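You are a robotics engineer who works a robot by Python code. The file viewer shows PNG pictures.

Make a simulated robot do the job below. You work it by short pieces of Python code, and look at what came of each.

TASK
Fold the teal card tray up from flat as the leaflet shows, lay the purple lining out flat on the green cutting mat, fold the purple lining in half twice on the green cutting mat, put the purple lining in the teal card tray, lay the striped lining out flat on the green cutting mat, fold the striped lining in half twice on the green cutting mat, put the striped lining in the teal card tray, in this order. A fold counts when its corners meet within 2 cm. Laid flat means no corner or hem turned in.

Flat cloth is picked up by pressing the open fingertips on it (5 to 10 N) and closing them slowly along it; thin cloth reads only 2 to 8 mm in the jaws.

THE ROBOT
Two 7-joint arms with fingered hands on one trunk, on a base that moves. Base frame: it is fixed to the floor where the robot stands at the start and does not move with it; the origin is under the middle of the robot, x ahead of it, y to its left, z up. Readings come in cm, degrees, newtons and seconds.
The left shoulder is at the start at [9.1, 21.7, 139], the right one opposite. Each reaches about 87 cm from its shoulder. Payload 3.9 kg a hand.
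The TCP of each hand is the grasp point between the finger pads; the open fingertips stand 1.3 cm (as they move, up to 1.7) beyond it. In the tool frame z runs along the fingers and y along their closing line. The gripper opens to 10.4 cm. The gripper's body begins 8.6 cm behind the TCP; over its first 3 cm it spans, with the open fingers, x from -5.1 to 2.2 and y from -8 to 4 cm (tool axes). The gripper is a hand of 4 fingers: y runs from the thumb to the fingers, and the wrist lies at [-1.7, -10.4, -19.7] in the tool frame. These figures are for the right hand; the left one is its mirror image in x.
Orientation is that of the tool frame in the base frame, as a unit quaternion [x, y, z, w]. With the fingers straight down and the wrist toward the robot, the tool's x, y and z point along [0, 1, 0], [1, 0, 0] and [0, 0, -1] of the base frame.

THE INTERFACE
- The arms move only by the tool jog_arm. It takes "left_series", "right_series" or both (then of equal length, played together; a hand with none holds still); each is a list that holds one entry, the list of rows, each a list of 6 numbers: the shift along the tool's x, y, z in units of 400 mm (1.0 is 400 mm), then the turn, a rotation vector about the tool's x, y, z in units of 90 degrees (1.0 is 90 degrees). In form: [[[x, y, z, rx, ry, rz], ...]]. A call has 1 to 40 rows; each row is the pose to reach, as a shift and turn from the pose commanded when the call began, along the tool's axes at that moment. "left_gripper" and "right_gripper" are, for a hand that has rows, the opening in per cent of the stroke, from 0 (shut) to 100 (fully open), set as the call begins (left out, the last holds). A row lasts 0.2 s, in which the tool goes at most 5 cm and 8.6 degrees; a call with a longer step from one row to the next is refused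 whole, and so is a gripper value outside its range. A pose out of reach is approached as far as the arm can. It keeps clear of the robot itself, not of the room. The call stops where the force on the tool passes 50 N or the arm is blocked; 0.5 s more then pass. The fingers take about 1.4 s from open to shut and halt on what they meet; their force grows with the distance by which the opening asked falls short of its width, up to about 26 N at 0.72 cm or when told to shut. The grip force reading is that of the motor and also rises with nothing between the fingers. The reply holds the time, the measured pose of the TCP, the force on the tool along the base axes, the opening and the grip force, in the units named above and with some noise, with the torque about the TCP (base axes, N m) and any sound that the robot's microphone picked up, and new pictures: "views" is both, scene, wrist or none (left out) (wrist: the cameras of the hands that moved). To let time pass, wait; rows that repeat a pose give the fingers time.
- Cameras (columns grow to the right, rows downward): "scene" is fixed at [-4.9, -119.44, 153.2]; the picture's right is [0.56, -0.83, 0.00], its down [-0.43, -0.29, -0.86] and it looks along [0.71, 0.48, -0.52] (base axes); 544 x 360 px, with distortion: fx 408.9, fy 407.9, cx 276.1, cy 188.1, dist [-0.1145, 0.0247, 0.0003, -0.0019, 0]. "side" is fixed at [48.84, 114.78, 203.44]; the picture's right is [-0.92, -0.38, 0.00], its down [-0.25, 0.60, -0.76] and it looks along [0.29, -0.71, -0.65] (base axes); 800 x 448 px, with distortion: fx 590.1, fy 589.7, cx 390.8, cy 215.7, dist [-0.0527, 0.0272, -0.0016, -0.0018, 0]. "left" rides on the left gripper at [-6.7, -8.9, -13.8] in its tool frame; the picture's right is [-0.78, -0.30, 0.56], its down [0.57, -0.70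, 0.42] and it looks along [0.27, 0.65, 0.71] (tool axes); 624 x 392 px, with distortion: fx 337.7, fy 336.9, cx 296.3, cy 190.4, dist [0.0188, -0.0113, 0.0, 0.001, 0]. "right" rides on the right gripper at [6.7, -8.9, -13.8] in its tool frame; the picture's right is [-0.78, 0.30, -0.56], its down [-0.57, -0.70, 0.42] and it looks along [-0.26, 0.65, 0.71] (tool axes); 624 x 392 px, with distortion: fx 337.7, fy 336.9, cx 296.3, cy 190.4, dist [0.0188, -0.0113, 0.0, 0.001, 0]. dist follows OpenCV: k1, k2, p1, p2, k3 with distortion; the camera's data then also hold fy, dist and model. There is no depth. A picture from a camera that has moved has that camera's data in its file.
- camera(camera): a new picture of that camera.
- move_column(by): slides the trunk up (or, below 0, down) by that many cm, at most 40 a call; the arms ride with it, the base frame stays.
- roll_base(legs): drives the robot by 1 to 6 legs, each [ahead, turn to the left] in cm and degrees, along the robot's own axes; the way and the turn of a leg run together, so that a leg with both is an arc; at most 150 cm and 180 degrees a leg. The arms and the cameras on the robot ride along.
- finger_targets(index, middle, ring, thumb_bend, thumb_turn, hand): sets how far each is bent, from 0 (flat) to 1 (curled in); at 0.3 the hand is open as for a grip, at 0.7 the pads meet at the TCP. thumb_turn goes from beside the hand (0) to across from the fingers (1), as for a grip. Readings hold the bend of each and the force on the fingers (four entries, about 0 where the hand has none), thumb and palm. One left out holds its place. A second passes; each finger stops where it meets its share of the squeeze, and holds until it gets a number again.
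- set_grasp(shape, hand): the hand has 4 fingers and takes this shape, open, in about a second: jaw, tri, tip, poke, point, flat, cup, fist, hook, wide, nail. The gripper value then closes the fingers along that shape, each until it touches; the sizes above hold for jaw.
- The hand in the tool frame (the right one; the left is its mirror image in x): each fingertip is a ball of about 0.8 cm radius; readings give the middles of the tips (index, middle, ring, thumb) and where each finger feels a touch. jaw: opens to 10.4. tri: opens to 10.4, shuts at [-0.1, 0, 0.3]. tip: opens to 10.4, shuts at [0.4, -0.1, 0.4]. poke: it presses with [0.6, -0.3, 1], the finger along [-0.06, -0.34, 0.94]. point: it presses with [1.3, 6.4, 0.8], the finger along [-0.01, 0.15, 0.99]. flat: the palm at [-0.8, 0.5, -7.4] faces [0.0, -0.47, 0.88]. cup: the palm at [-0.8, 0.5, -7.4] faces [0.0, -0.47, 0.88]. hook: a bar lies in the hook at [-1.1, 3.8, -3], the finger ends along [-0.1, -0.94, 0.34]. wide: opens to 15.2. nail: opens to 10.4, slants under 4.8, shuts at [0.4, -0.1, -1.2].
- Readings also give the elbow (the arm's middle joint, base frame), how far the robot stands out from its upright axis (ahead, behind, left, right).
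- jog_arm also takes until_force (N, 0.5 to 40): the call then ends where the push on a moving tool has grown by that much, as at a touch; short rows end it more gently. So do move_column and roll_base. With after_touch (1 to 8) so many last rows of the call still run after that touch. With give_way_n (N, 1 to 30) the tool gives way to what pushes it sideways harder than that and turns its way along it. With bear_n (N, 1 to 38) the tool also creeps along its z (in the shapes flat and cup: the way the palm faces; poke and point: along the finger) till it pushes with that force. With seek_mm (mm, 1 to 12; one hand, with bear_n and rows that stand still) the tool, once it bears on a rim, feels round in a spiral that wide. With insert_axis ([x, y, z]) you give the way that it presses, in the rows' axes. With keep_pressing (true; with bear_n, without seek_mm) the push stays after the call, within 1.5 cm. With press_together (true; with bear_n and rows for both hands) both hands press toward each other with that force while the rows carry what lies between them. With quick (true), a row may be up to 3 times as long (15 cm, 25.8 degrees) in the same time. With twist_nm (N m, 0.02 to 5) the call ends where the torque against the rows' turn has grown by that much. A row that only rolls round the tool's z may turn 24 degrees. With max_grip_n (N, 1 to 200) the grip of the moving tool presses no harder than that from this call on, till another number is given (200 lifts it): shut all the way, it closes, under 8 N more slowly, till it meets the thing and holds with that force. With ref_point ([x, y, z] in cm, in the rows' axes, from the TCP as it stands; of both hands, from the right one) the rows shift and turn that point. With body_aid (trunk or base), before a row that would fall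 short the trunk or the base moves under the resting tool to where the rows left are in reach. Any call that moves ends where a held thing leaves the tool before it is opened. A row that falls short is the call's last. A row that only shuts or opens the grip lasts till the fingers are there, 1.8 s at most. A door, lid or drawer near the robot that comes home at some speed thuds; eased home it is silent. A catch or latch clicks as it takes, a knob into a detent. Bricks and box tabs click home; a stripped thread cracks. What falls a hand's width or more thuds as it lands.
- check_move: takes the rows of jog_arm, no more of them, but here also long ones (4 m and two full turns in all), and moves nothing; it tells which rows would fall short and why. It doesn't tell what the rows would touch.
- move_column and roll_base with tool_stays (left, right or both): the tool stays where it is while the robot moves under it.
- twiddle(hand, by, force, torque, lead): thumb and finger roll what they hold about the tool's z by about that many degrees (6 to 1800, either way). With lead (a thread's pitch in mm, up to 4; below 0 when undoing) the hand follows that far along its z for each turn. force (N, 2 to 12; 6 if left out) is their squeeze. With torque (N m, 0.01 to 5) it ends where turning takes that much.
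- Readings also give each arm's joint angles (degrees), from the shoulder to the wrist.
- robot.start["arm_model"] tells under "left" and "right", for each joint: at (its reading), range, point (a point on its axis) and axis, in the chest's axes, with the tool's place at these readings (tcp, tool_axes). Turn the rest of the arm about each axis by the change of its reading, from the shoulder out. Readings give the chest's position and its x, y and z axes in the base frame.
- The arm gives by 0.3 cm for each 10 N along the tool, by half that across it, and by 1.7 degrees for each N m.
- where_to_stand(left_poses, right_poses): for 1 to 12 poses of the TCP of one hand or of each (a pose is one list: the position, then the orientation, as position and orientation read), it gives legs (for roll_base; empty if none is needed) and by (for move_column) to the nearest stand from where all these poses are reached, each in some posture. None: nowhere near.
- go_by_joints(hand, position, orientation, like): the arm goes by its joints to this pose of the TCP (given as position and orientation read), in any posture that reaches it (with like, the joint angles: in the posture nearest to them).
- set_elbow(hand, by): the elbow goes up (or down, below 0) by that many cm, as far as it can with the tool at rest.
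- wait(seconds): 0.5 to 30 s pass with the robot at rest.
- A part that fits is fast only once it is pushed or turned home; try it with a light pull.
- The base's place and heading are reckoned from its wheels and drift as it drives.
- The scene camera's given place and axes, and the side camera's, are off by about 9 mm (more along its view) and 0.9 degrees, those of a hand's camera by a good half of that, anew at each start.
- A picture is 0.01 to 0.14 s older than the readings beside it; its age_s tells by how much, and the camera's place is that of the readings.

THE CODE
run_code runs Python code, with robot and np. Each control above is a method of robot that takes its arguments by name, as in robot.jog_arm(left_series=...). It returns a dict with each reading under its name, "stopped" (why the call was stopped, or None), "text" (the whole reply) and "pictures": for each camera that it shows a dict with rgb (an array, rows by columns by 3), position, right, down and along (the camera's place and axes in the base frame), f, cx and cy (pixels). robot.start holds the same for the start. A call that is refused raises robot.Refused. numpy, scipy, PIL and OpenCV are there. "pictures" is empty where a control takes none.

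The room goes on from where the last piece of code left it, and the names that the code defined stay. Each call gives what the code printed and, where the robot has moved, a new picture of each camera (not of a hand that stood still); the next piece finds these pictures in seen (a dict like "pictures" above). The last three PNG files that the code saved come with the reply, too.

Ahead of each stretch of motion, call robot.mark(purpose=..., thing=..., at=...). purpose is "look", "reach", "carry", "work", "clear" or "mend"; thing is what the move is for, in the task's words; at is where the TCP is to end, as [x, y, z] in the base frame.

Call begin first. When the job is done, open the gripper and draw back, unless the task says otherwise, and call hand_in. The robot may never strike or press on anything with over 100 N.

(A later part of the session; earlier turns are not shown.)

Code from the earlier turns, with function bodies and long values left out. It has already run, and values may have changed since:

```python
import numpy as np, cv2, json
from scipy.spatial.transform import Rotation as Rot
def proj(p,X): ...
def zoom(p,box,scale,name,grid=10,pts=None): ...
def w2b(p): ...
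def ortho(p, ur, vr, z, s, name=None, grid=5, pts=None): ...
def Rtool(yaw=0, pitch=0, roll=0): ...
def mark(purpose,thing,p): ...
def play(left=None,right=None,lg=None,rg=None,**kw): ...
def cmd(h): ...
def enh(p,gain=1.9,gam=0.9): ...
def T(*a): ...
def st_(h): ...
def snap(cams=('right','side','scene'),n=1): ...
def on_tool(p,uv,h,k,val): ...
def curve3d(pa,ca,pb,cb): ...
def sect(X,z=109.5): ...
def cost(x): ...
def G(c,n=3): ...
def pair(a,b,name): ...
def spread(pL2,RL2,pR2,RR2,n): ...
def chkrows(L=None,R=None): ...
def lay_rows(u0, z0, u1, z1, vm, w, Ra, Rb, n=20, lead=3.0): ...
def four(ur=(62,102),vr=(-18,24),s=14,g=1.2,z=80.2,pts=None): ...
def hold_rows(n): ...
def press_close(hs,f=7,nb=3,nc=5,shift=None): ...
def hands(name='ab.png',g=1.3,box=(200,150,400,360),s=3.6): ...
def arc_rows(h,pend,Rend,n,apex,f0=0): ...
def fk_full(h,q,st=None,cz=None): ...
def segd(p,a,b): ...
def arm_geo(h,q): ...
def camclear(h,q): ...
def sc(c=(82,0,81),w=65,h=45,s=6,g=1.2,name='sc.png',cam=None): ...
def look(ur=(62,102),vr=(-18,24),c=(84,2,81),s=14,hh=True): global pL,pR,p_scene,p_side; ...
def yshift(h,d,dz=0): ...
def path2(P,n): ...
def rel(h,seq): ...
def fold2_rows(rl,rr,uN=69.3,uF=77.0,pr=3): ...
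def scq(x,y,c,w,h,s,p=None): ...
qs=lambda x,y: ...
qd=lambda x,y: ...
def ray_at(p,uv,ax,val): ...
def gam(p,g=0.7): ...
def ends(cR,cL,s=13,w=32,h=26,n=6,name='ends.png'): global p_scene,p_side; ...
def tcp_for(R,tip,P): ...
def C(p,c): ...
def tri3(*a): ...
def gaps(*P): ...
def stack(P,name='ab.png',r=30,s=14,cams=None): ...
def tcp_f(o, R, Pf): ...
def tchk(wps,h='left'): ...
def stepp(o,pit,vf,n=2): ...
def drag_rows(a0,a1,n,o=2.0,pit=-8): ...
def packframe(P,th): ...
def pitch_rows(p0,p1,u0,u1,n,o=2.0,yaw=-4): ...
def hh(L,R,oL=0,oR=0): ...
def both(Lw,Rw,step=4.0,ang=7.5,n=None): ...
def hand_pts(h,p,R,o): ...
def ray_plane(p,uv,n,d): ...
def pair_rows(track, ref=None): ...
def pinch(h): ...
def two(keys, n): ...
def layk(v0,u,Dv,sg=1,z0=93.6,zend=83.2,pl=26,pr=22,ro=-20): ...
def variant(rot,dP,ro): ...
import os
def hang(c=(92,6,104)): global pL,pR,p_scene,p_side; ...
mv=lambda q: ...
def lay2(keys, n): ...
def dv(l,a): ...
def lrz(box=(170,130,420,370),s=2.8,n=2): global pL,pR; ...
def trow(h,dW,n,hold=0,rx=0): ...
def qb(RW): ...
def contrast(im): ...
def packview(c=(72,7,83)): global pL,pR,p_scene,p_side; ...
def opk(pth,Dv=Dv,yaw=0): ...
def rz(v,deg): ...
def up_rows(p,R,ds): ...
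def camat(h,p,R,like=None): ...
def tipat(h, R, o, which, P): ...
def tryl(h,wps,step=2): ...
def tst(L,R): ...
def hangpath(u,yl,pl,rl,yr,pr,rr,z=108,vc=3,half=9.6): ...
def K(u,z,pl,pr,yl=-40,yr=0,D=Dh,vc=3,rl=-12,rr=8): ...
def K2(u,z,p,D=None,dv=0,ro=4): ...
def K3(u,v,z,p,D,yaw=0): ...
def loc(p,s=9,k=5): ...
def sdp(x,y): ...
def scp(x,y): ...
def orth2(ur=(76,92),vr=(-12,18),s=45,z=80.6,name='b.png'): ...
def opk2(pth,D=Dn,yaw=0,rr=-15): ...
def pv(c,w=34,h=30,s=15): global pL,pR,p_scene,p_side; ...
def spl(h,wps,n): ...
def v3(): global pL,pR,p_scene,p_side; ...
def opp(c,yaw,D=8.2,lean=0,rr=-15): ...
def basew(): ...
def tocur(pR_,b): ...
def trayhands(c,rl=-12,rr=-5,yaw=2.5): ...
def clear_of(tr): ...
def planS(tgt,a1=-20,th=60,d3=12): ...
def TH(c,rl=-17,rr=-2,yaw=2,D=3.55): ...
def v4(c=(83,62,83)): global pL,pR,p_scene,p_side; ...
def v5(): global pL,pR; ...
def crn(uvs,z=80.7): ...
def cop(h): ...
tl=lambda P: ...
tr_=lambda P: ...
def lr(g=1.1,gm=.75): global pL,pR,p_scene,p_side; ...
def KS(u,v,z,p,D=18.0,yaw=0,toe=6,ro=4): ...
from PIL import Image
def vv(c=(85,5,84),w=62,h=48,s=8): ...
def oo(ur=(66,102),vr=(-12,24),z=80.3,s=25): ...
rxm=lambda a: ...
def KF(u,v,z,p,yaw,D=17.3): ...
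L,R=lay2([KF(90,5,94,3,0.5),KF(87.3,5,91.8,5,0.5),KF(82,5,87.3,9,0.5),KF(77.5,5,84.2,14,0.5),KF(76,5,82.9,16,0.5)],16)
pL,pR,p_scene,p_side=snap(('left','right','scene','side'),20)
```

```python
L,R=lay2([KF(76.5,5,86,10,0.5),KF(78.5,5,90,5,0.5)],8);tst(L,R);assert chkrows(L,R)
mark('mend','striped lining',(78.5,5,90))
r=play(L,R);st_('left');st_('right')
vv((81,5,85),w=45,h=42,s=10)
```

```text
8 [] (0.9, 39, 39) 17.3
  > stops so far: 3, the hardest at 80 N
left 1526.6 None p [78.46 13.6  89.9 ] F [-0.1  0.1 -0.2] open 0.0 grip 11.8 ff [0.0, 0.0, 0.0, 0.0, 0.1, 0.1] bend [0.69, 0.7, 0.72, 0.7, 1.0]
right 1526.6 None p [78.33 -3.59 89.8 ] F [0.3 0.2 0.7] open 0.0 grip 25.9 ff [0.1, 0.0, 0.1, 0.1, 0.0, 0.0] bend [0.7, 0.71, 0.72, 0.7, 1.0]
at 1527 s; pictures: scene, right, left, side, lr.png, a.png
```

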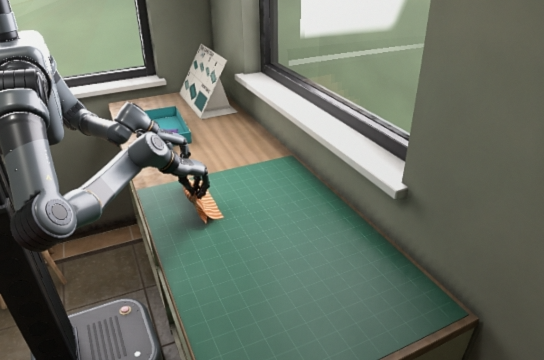

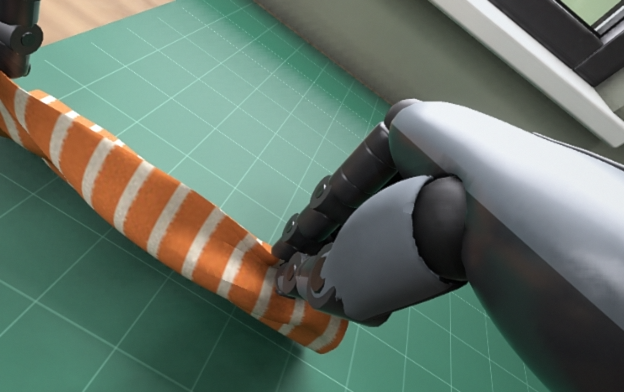

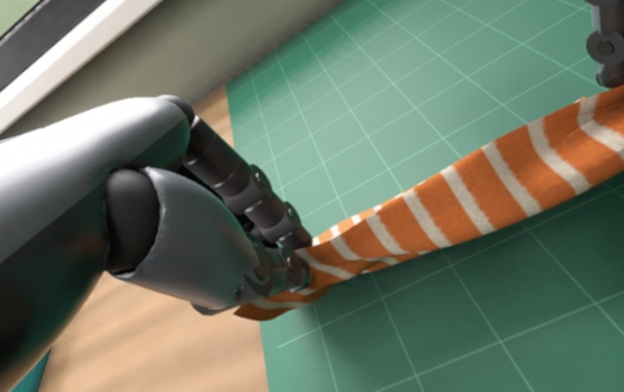

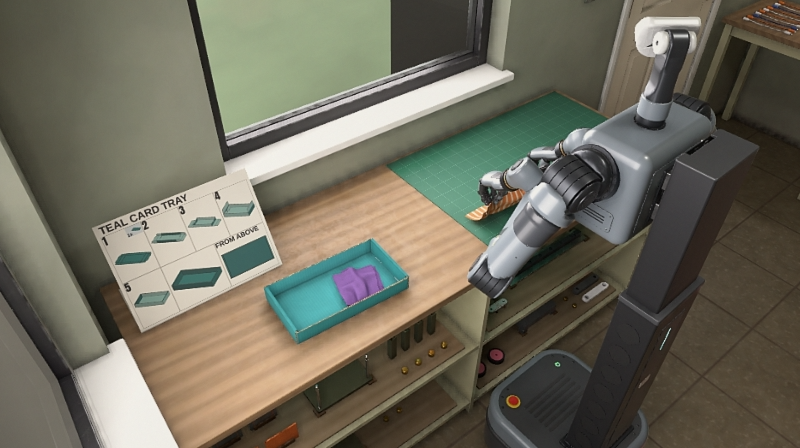

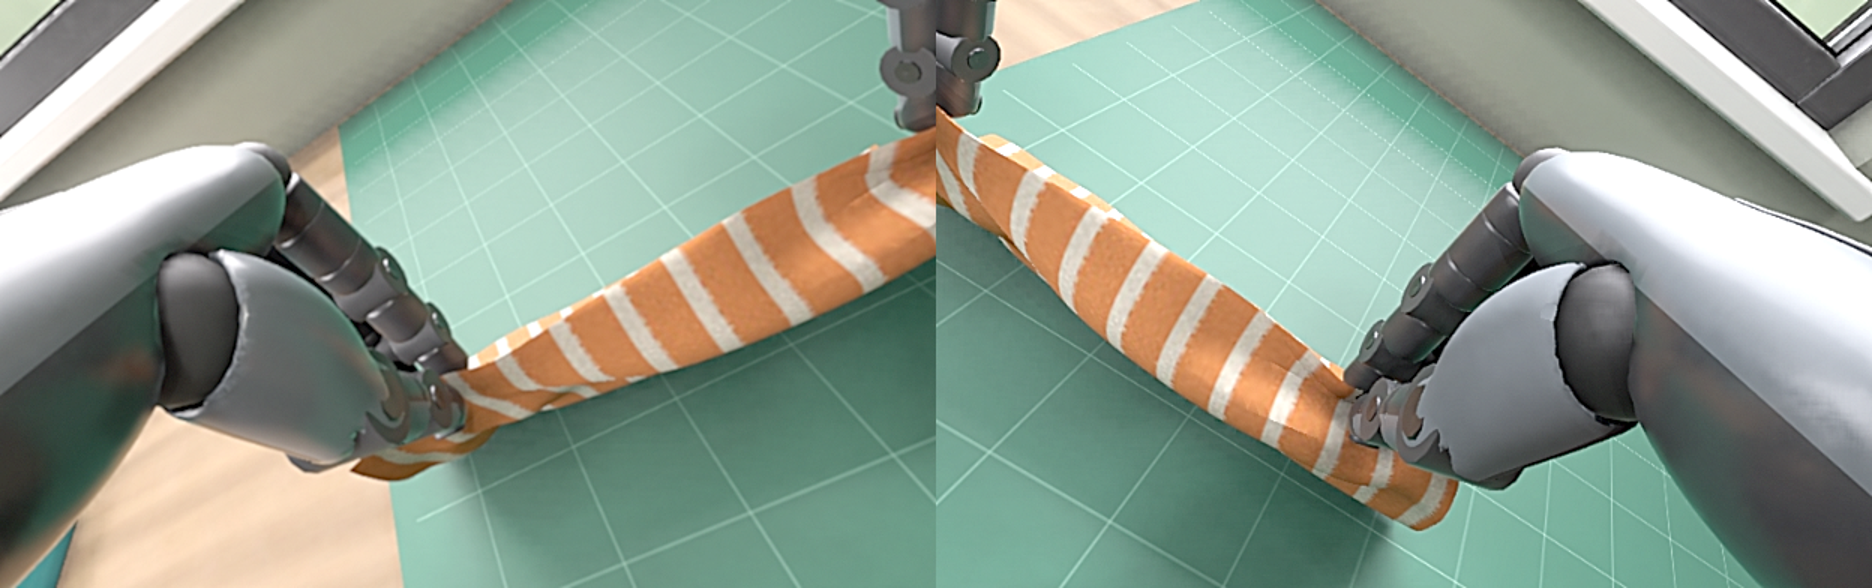

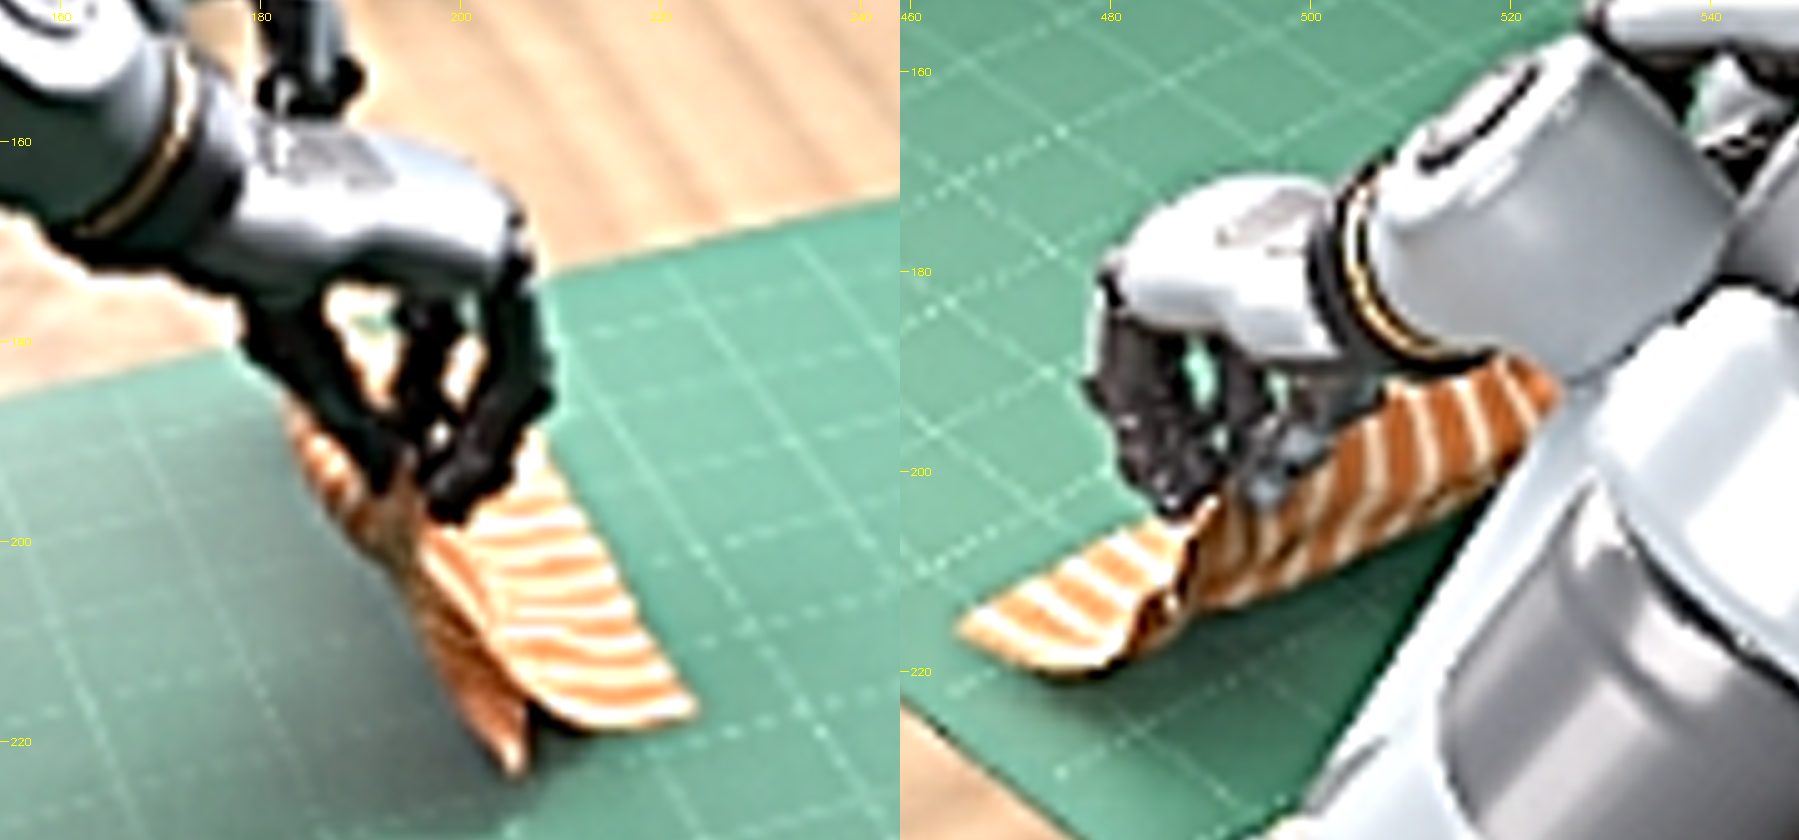

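```python
L,R=lay2([KF(81,5,93.5,14,0.5),KF(83.5,5,96.5,26,0.5)],9);tst(L,R);assert chkrows(L,R)
mark('mend','striped lining',(83.5,5,96.5))
r=play(L,R);st_('left');st_('right')
vv((83,5,89),w=40,h=40,s=11)
```

```text
9 [] (1.1, 39, 39) 17.3
  > stops so far: 3, the hardest at 80 N
left 1529.0 None p [83.33 13.67 96.55] F [-0.1  0.2 -0.7] open 0.0 grip 11.4 ff [0.1, 0.0, 0.0, 0.0, 0.0, 0.1] bend [0.69, 0.7, 0.72, 0.7, 1.0]
right 1529.0 None p [83.7  -3.58 96.62] F [ 0.3  0.5 -0.5] open 0.0 grip 25.8 ff [0.1, 0.1, 0.0, 0.0, 0.0, 0.0] bend [0.7, 0.71, 0.72, 0.7, 1.0]
at 1538 s; pictures: scene, right, left, side, lr.png, a.png
```

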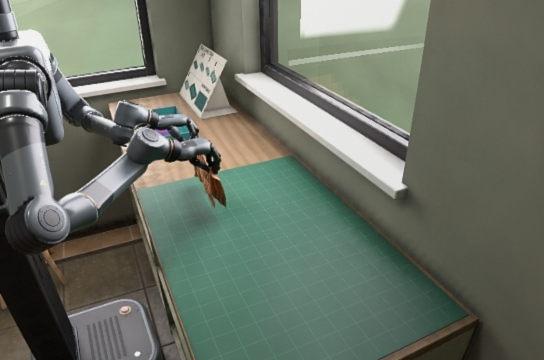

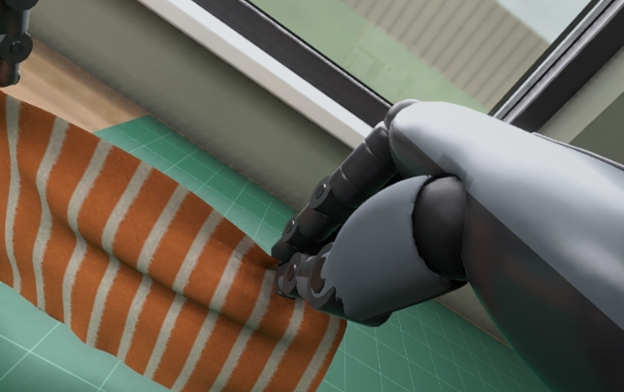

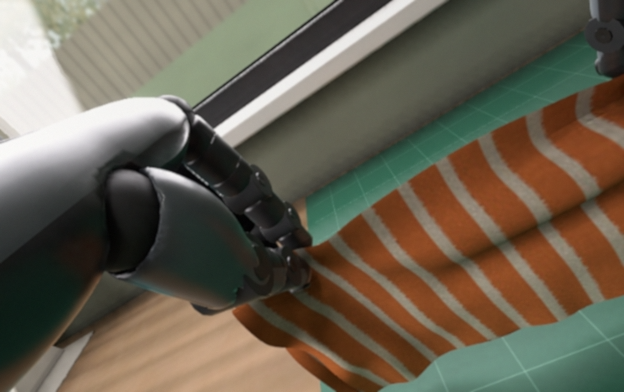

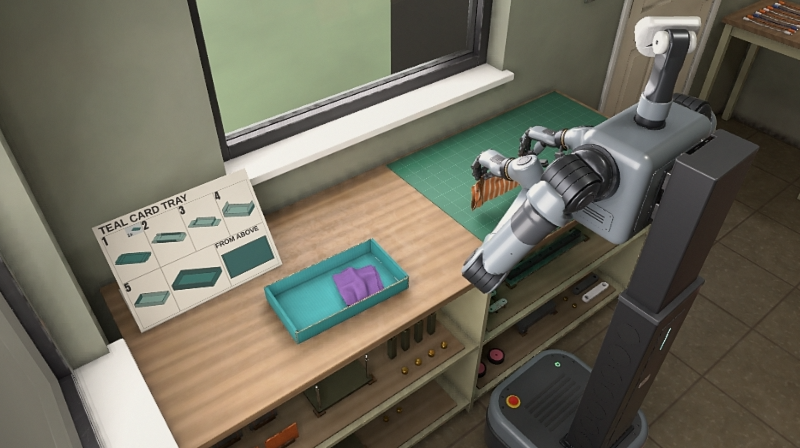

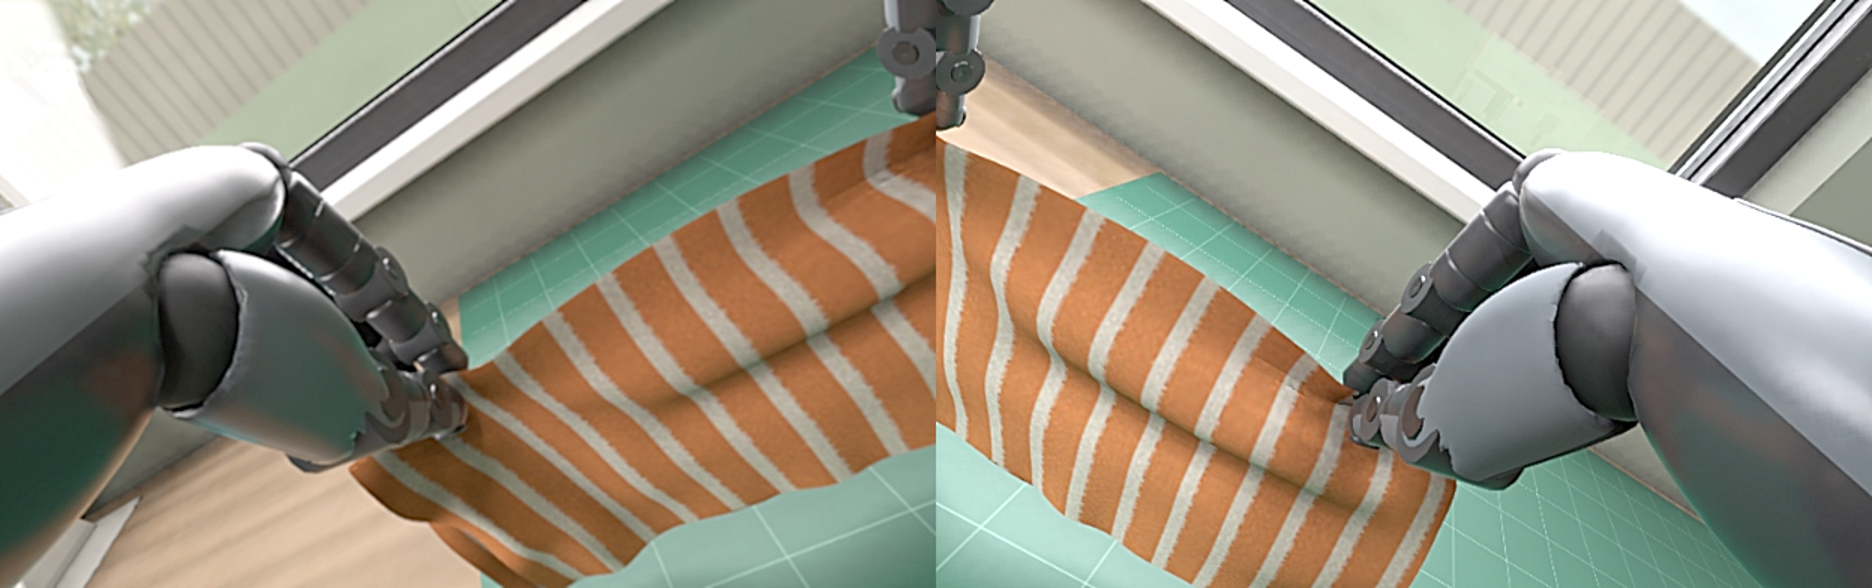

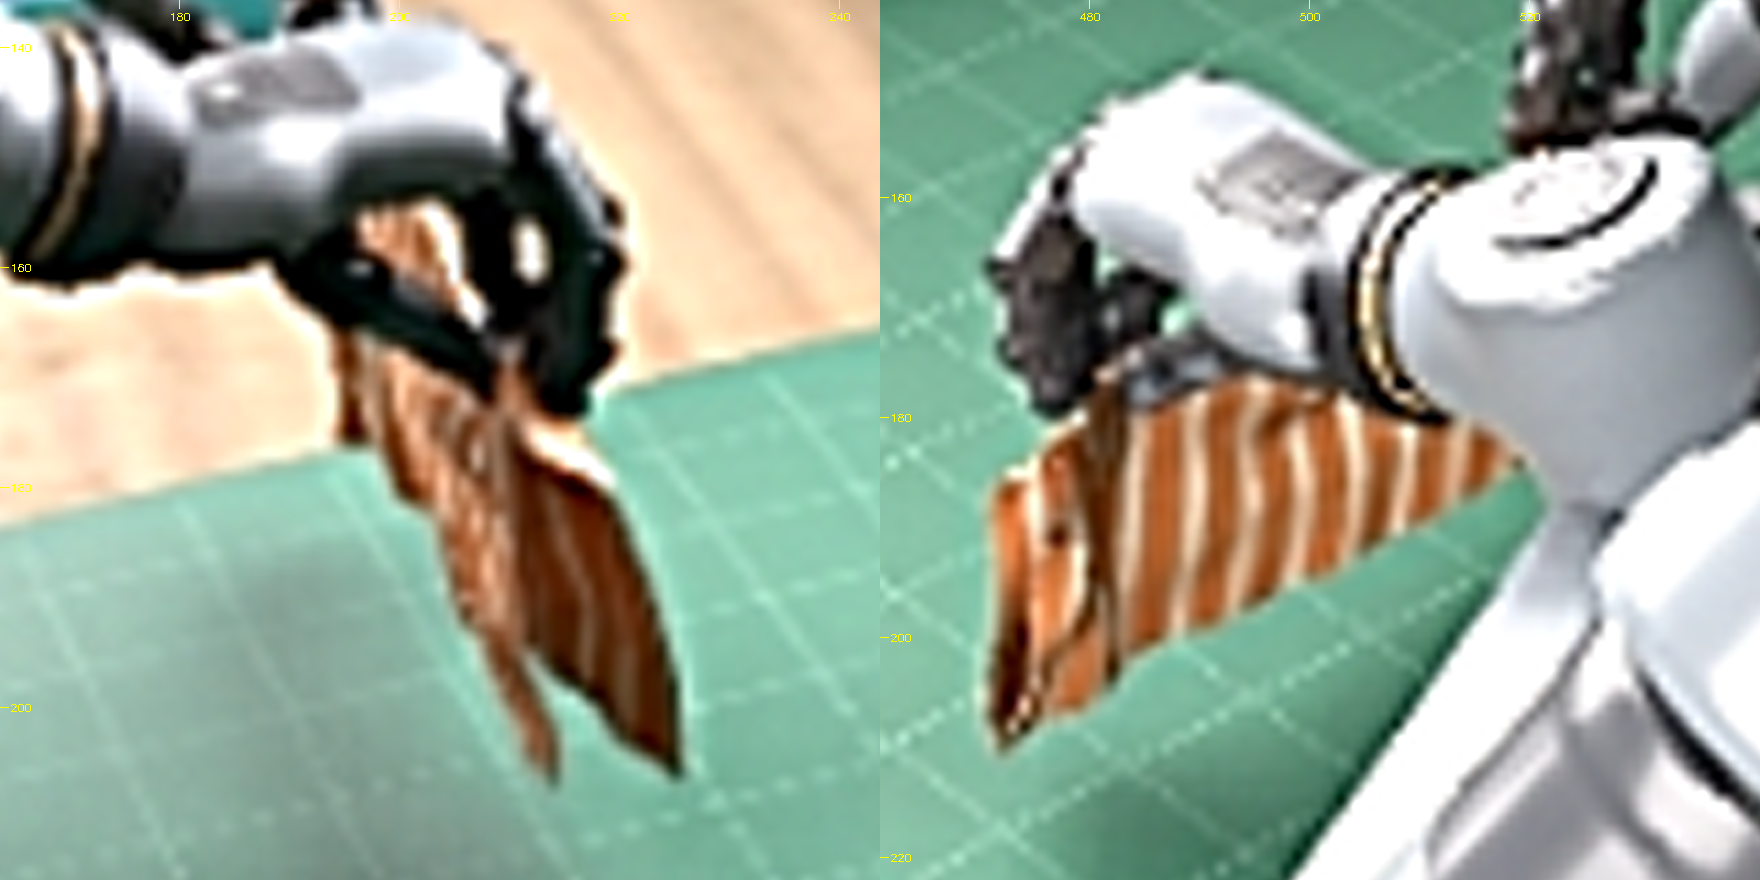

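```python
pL,pR,p_scene,p_side=snap(('left','right','scene','side'),16)
zoom(gam(enh(pL,1.5),.65),(220,60,624,392),3,'l.png',20);zoom(gam(enh(pR,1.8),.6),(0,80,360,392),3.2,'r.png',20)
def orthoV(p,u,vr,zr,s,name):
    zs=np.arange(zr[1],zr[0],-1/s);vs=np.arange(vr[1],vr[0],-1/s);V,Z=np.meshgrid(vs,zs)
    uv=np.array(proj(p,w2b(np.c_[np.full(V.size,u),V.ravel(),Z.ravel()]))).reshape(V.shape+(2,)).astype(np.float32)
    im=cv2.remap(p['rgb'],uv[...,0],uv[...,1],cv2.INTER_CUBIC)
    for v in np.arange(np.ceil(vr[0]/2)*2,vr[1],2):
        X=int((vr[1]-v)*s);cv2.putText(im,'%g'%v,(X-8,14),0,.4,(255,255,0),1)
        for z in np.arange(np.ceil(zr[0]/2)*2,zr[1],2): cv2.circle(im,(X,int((zr[1]-z)*s)),1,(255,255,0),-1)
    for z in np.arange(np.ceil(zr[0]/2)*2,zr[1],2): cv2.putText(im,'%g'%z,(2,int((zr[1]-z)*s)+4),0,.4,(255,255,0),1)
    Image.fromarray(im).save(name)
orthoV(gam(enh(pL,1.5),.65),83.5,(-11,21),(80,99),29,'a_.png');orthoV(gam(enh(pR,1.8),.6),83.5,(-11,21),(80,99),29,'b_.png');pair('a_.png','b_.png','o.png');os.remove('a_.png');os.remove('b_.png')
```

```text
at 1540 s; pictures: l.png, r.png, o.png
```

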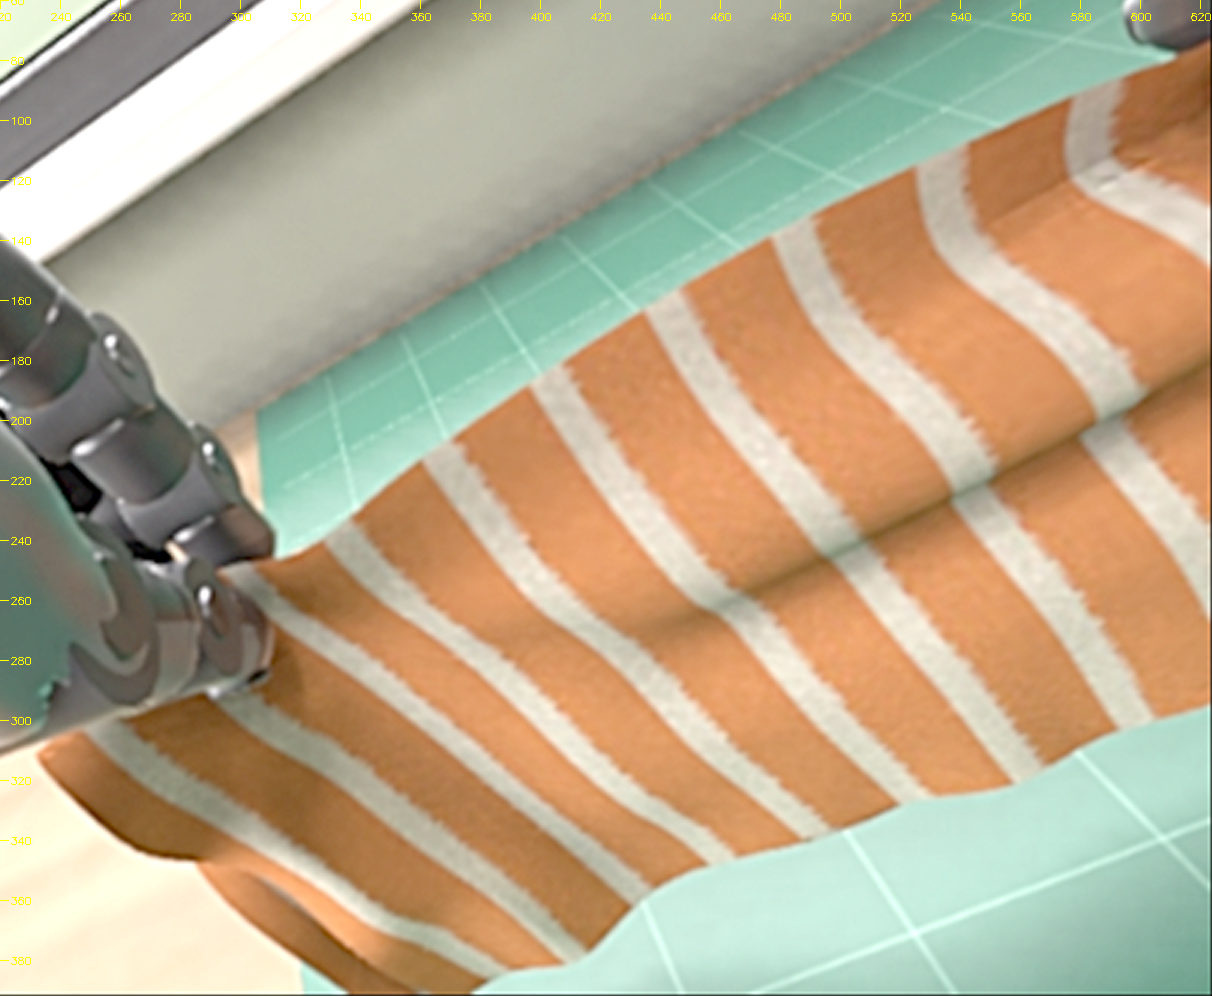

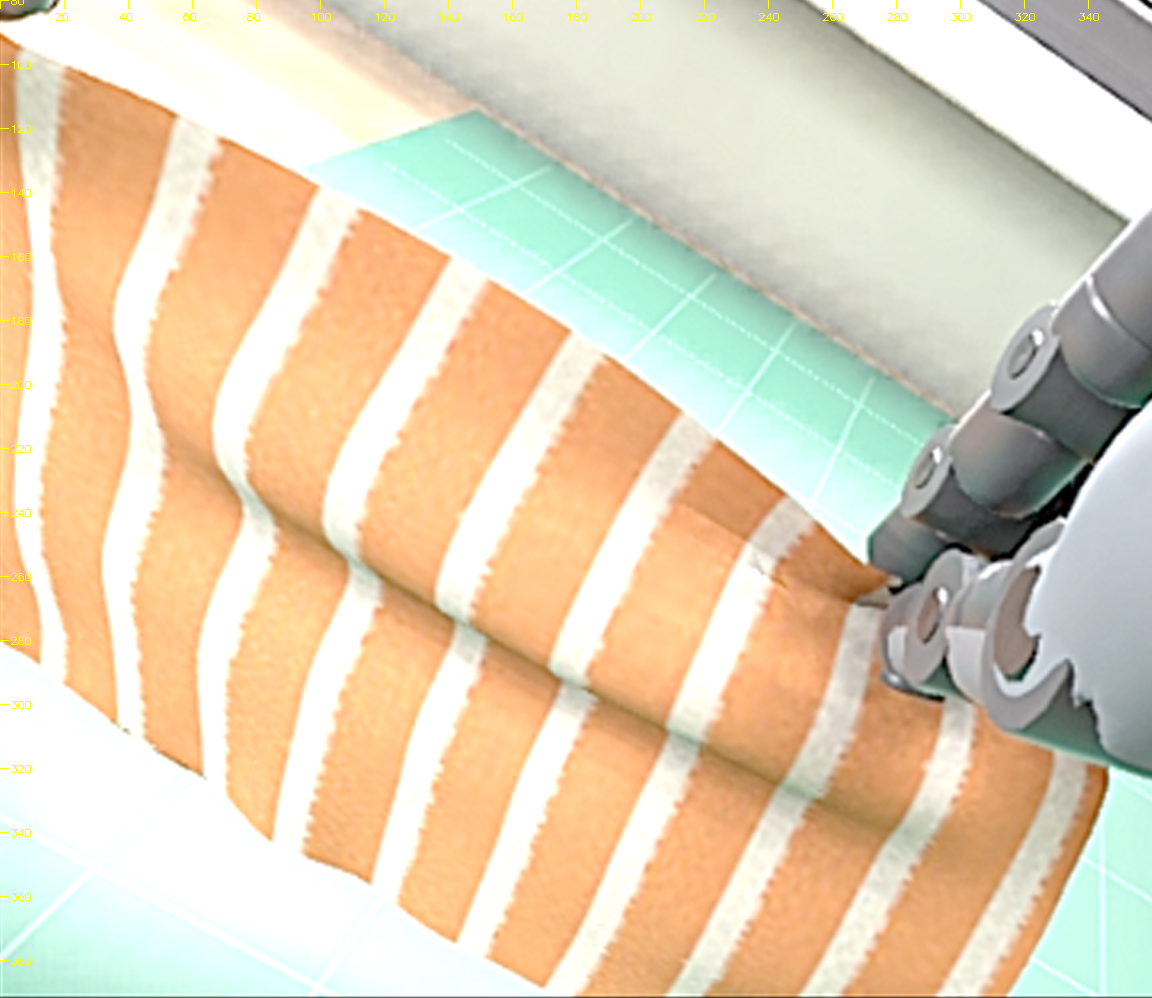

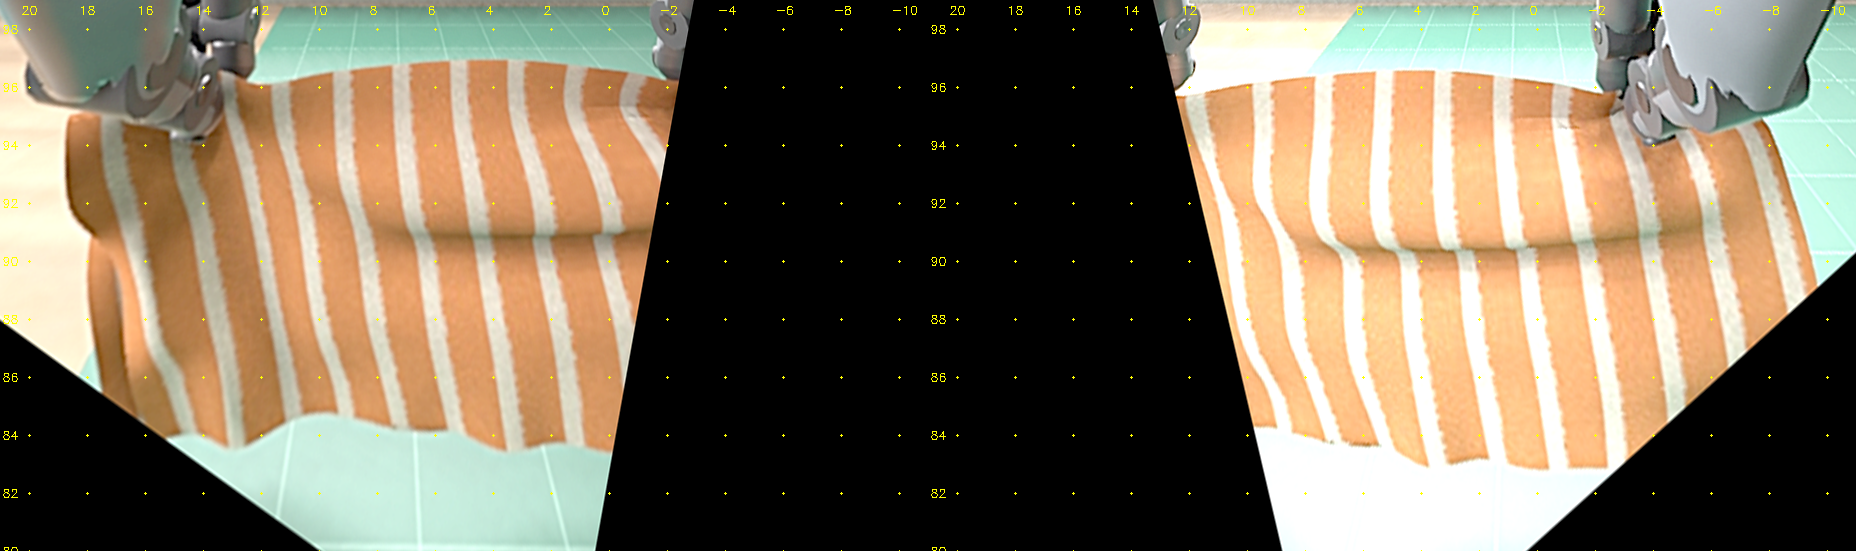

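```python
L,R=lay2([KF(83.5,5,96.5,26,0.5,D=17.95)],3);tst(L,R);assert chkrows(L,R)
r=play(L,R);st_('left');st_('right')
pL,pR,p_scene,p_side=snap(('left','right','scene','side'),5)
def ov(u=83.5):
    orthoV(gam(enh(pL,1.3),.65),u,(-11,21),(80,99),29,'a_.png');orthoV(gam(enh(pR,1.5),.6),u,(-11,21),(80,99),29,'b_.png');pair('a_.png','b_.png','o.png');os.remove('a_.png');os.remove('b_.png')
ov();sc((83,5,89),w=35,h=35,s=12,g=1.2)
```

```text
3 [] (1.2, 39, 39) 18.0
  > stops so far: 3, the hardest at 80 N
left 1541.4 None p [83.55 13.85 96.56] F [-1.1 -2.9  0.8] open 0.0 grip 23.3 ff [0.0, 0.1, 0.0, 0.0, 0.0, 0.1] bend [0.69, 0.7, 0.72, 0.7, 1.0]
right 1541.4 None p [83.42 -3.76 96.5 ] F [0.4 3.6 0.6] open 0.0 grip 26.0 ff [0.1, 0.0, 0.0, 0.0, 0.0, 0.0] bend [0.7, 0.71, 0.72, 0.7, 1.0]
at 1542 s; pictures: scene, side, o.png, sc.png
```

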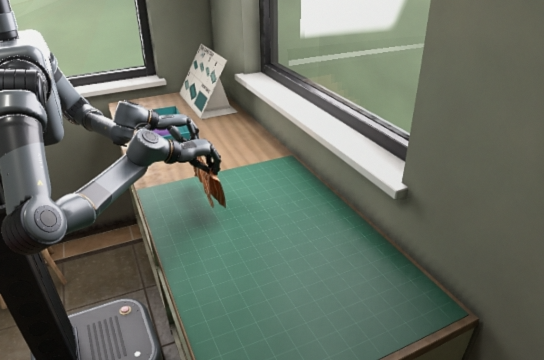

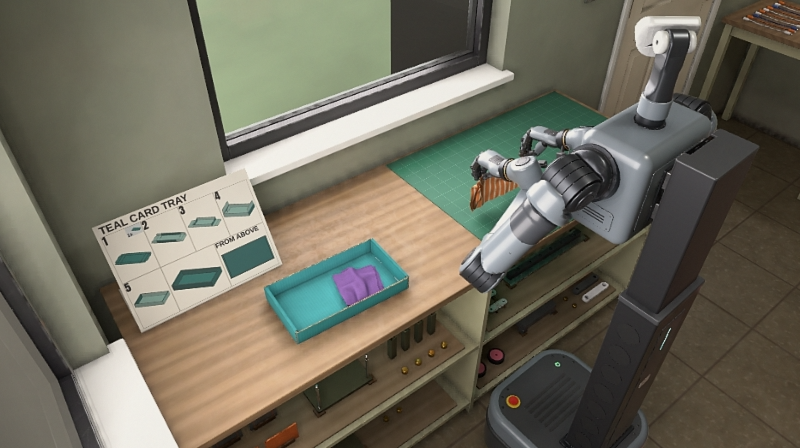

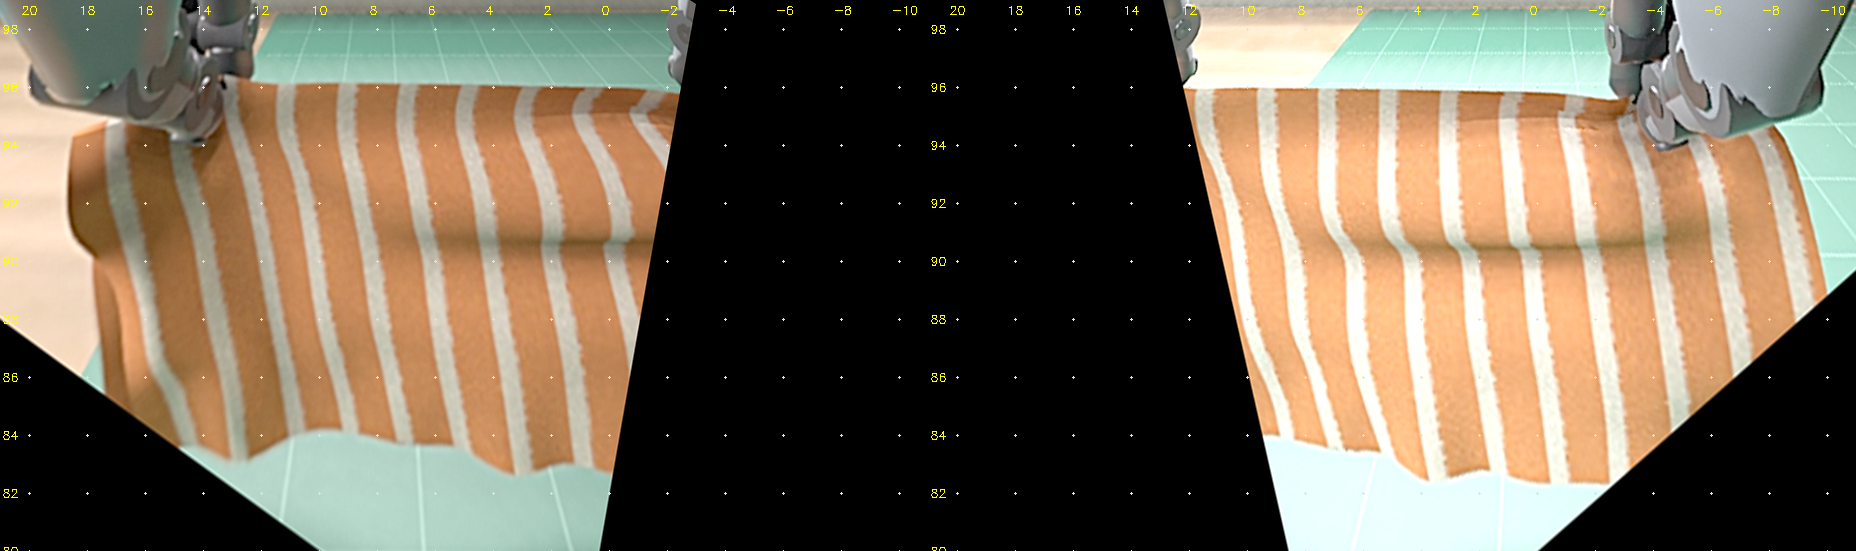

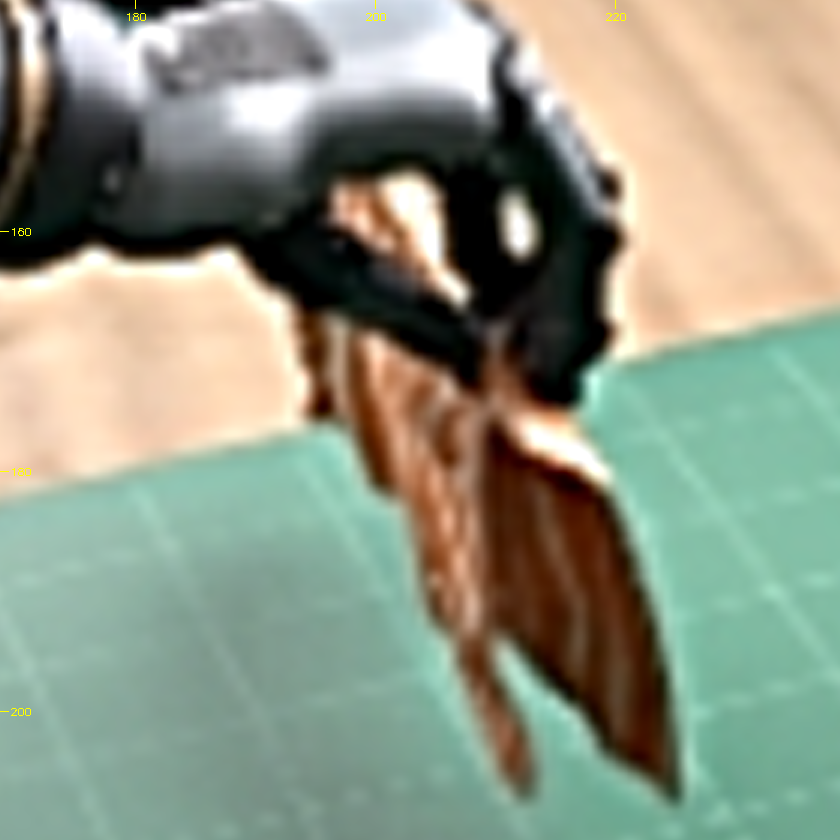

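```python
def KT(u,v,z,p,yaw,tilt,D=17.7):
    m,d,Rl,Rr=KF(u,v,z,p,yaw,D);Q=Rot.from_euler('x',-tilt,degrees=True)
    return (m,Q.apply(d),Q*Rl,Q*Rr)
L,R=lay2([KT(83.5,5,99.5,22,0.5,16)],6);tst(L,R);assert chkrows(L,R)
r=play(L,R);st_('left');st_('right')
pL,pR,p_scene,p_side=snap(('left','right','scene','side'),3)
def ov(u=83.5,zr=(80,103)):
    orthoV(gam(enh(pL,1.3),.65),u,(-13,21),zr,27,'a_.png');orthoV(gam(enh(pR,1.5),.6),u,(-13,21),zr,27,'b_.png');pair('a_.png','b_.png','o.png');os.remove('a_.png');os.remove('b_.png')
ov();sc((83,5,92),w=35,h=35,s=12,g=1.2)
```

```text
6 [] (1.6, 39, 39) 17.7
  > stops so far: 3, the hardest at 80 N
left 1543.9 None p [83.4  13.53 97.08] F [ 0.7 -2.6  0.8] open 0.0 grip 26.1 ff [0.0, 0.0, 0.0, 0.0, 0.0, 0.0] bend [0.68, 0.7, 0.72, 0.7, 1.0]
right 1543.9 None p [ 83.75  -3.58 101.87] F [ 1.1  2.7 -0.2] open 0.0 grip 25.7 ff [0.0, 0.0, 0.0, 0.0, 0.0, 0.1] bend [0.7, 0.71, 0.72, 0.7, 1.0]
at 1544 s; pictures: scene, right, left, side, o.png, sc.png
```

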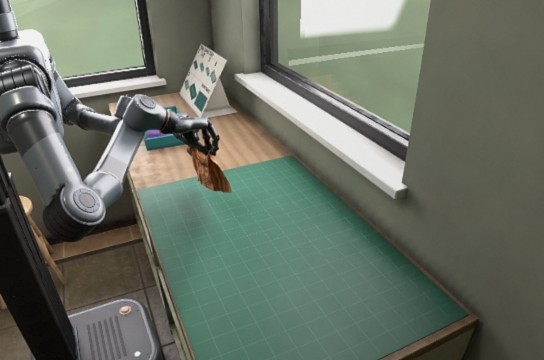

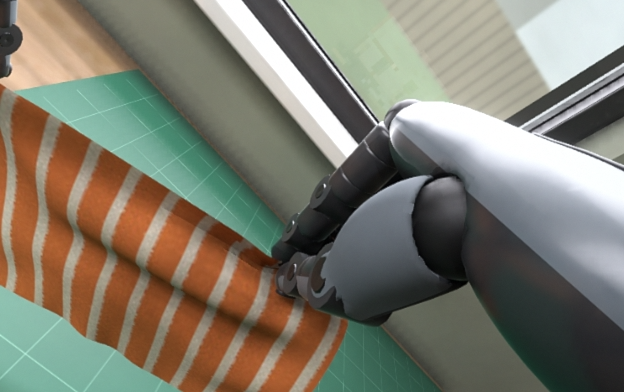

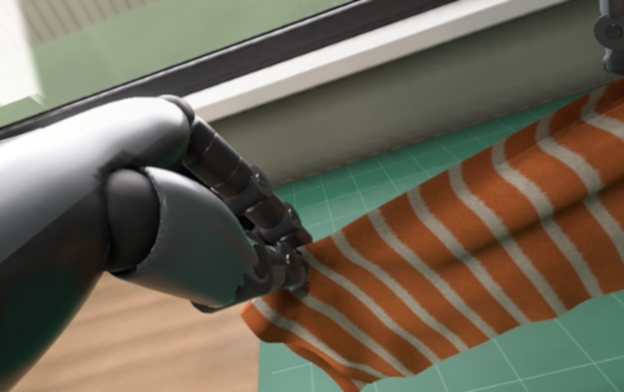

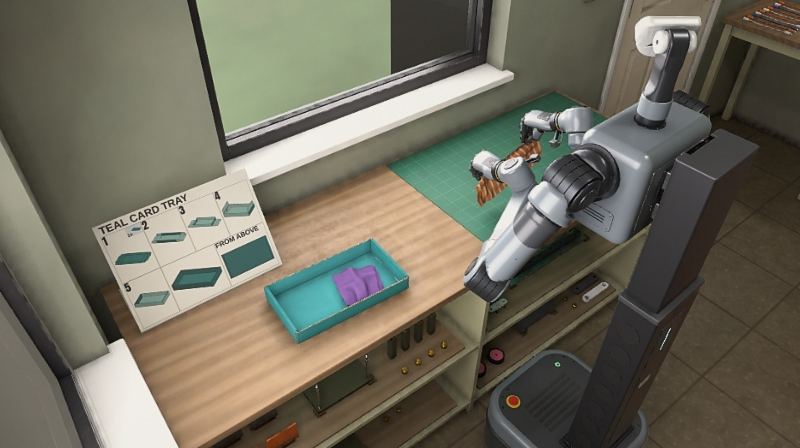

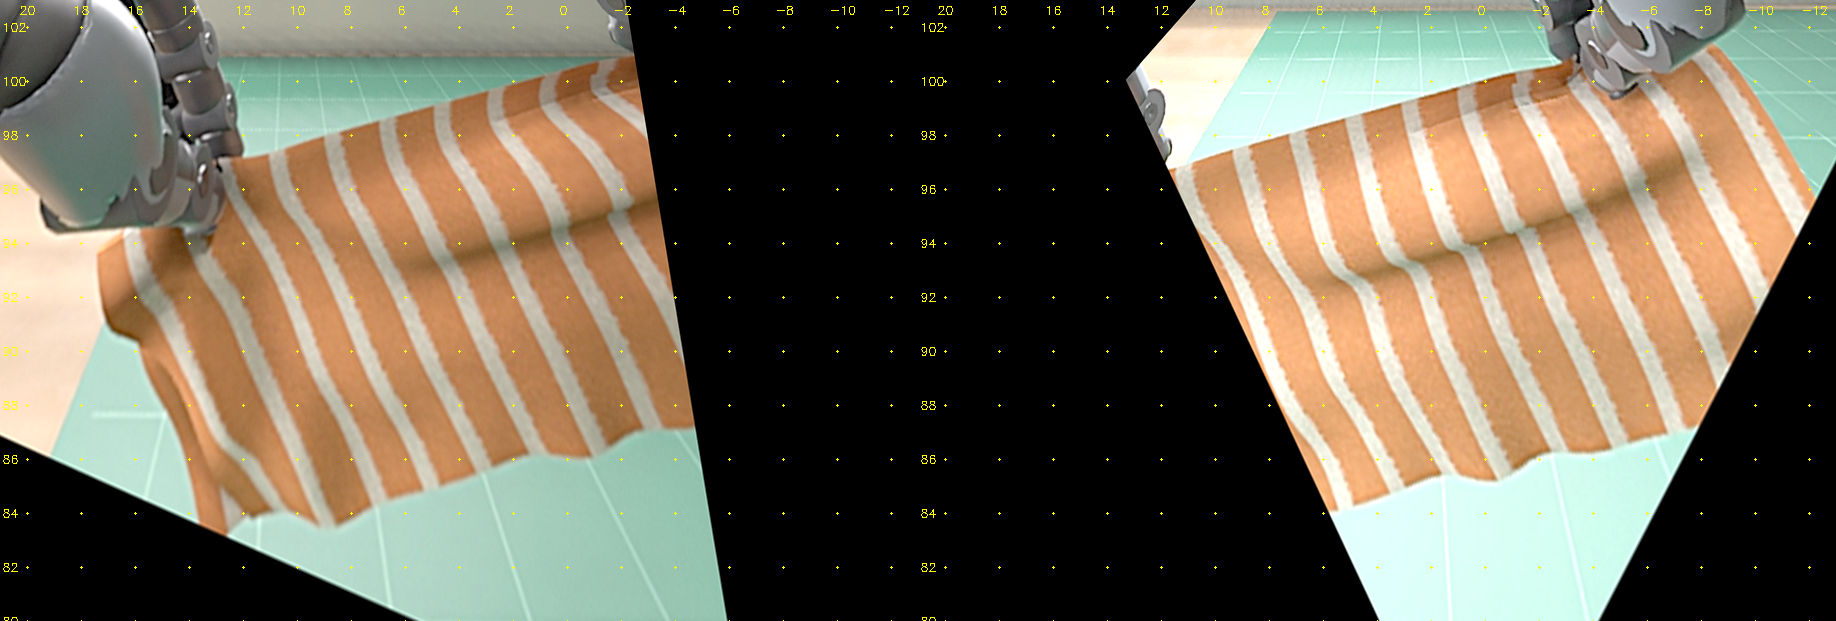

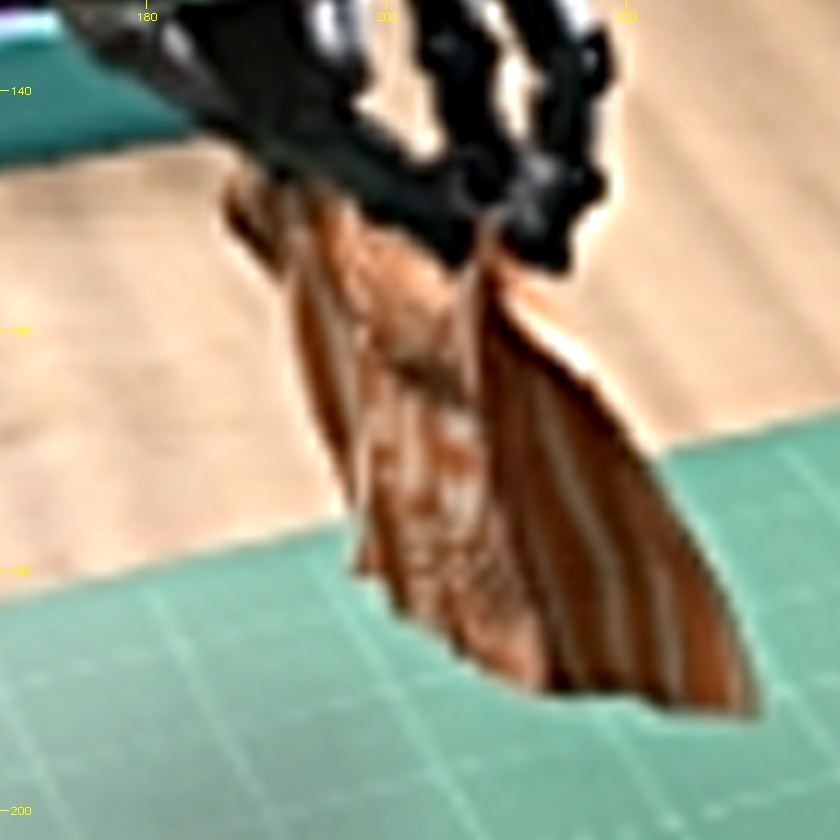

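```python
kk=dict(D=17.6)
L,R=lay2([KF(79,5,97.6,10,0.5,**kk),KF(75.8,5,95.6,2,0.5,**kk),KF(77,5,93.2,0,0.5,**kk),KF(80,5,90.6,-3,0.5,**kk),KF(85,5,86.6,-8,0.5,**kk),KF(88.5,5,84.0,-12,0.5,**kk),KF(90,5,82.8,-14,0.5,**kk)],24);tst(L,R);assert chkrows(L,R)
mark('work','striped lining',(90,5,82.8))
r=play(L,R);st_('left');st_('right')
vv((83,5,83),w=45,h=40,s=10)
```

```text
24 [] (1.2, 39, 39) 17.8
  > stops so far: 3, the hardest at 80 N
left 1549.5 None p [89.92 13.88 82.76] F [-0.4 -2.7 -0.2] open 0.0 grip 26.2 ff [0.0, 0.1, 0.0, 0.0, 0.1, 0.0] bend [0.66, 0.69, 0.72, 0.7, 1.0]
right 1549.5 None p [90.17 -3.73 82.88] F [0.7 1.7 0.5] open 0.0 grip 25.9 ff [0.1, 0.0, 0.1, 0.0, 0.0, 0.0] bend [0.7, 0.71, 0.72, 0.7, 1.0]
at 1550 s; pictures: scene, right, left, side, lr.png, a.png
```

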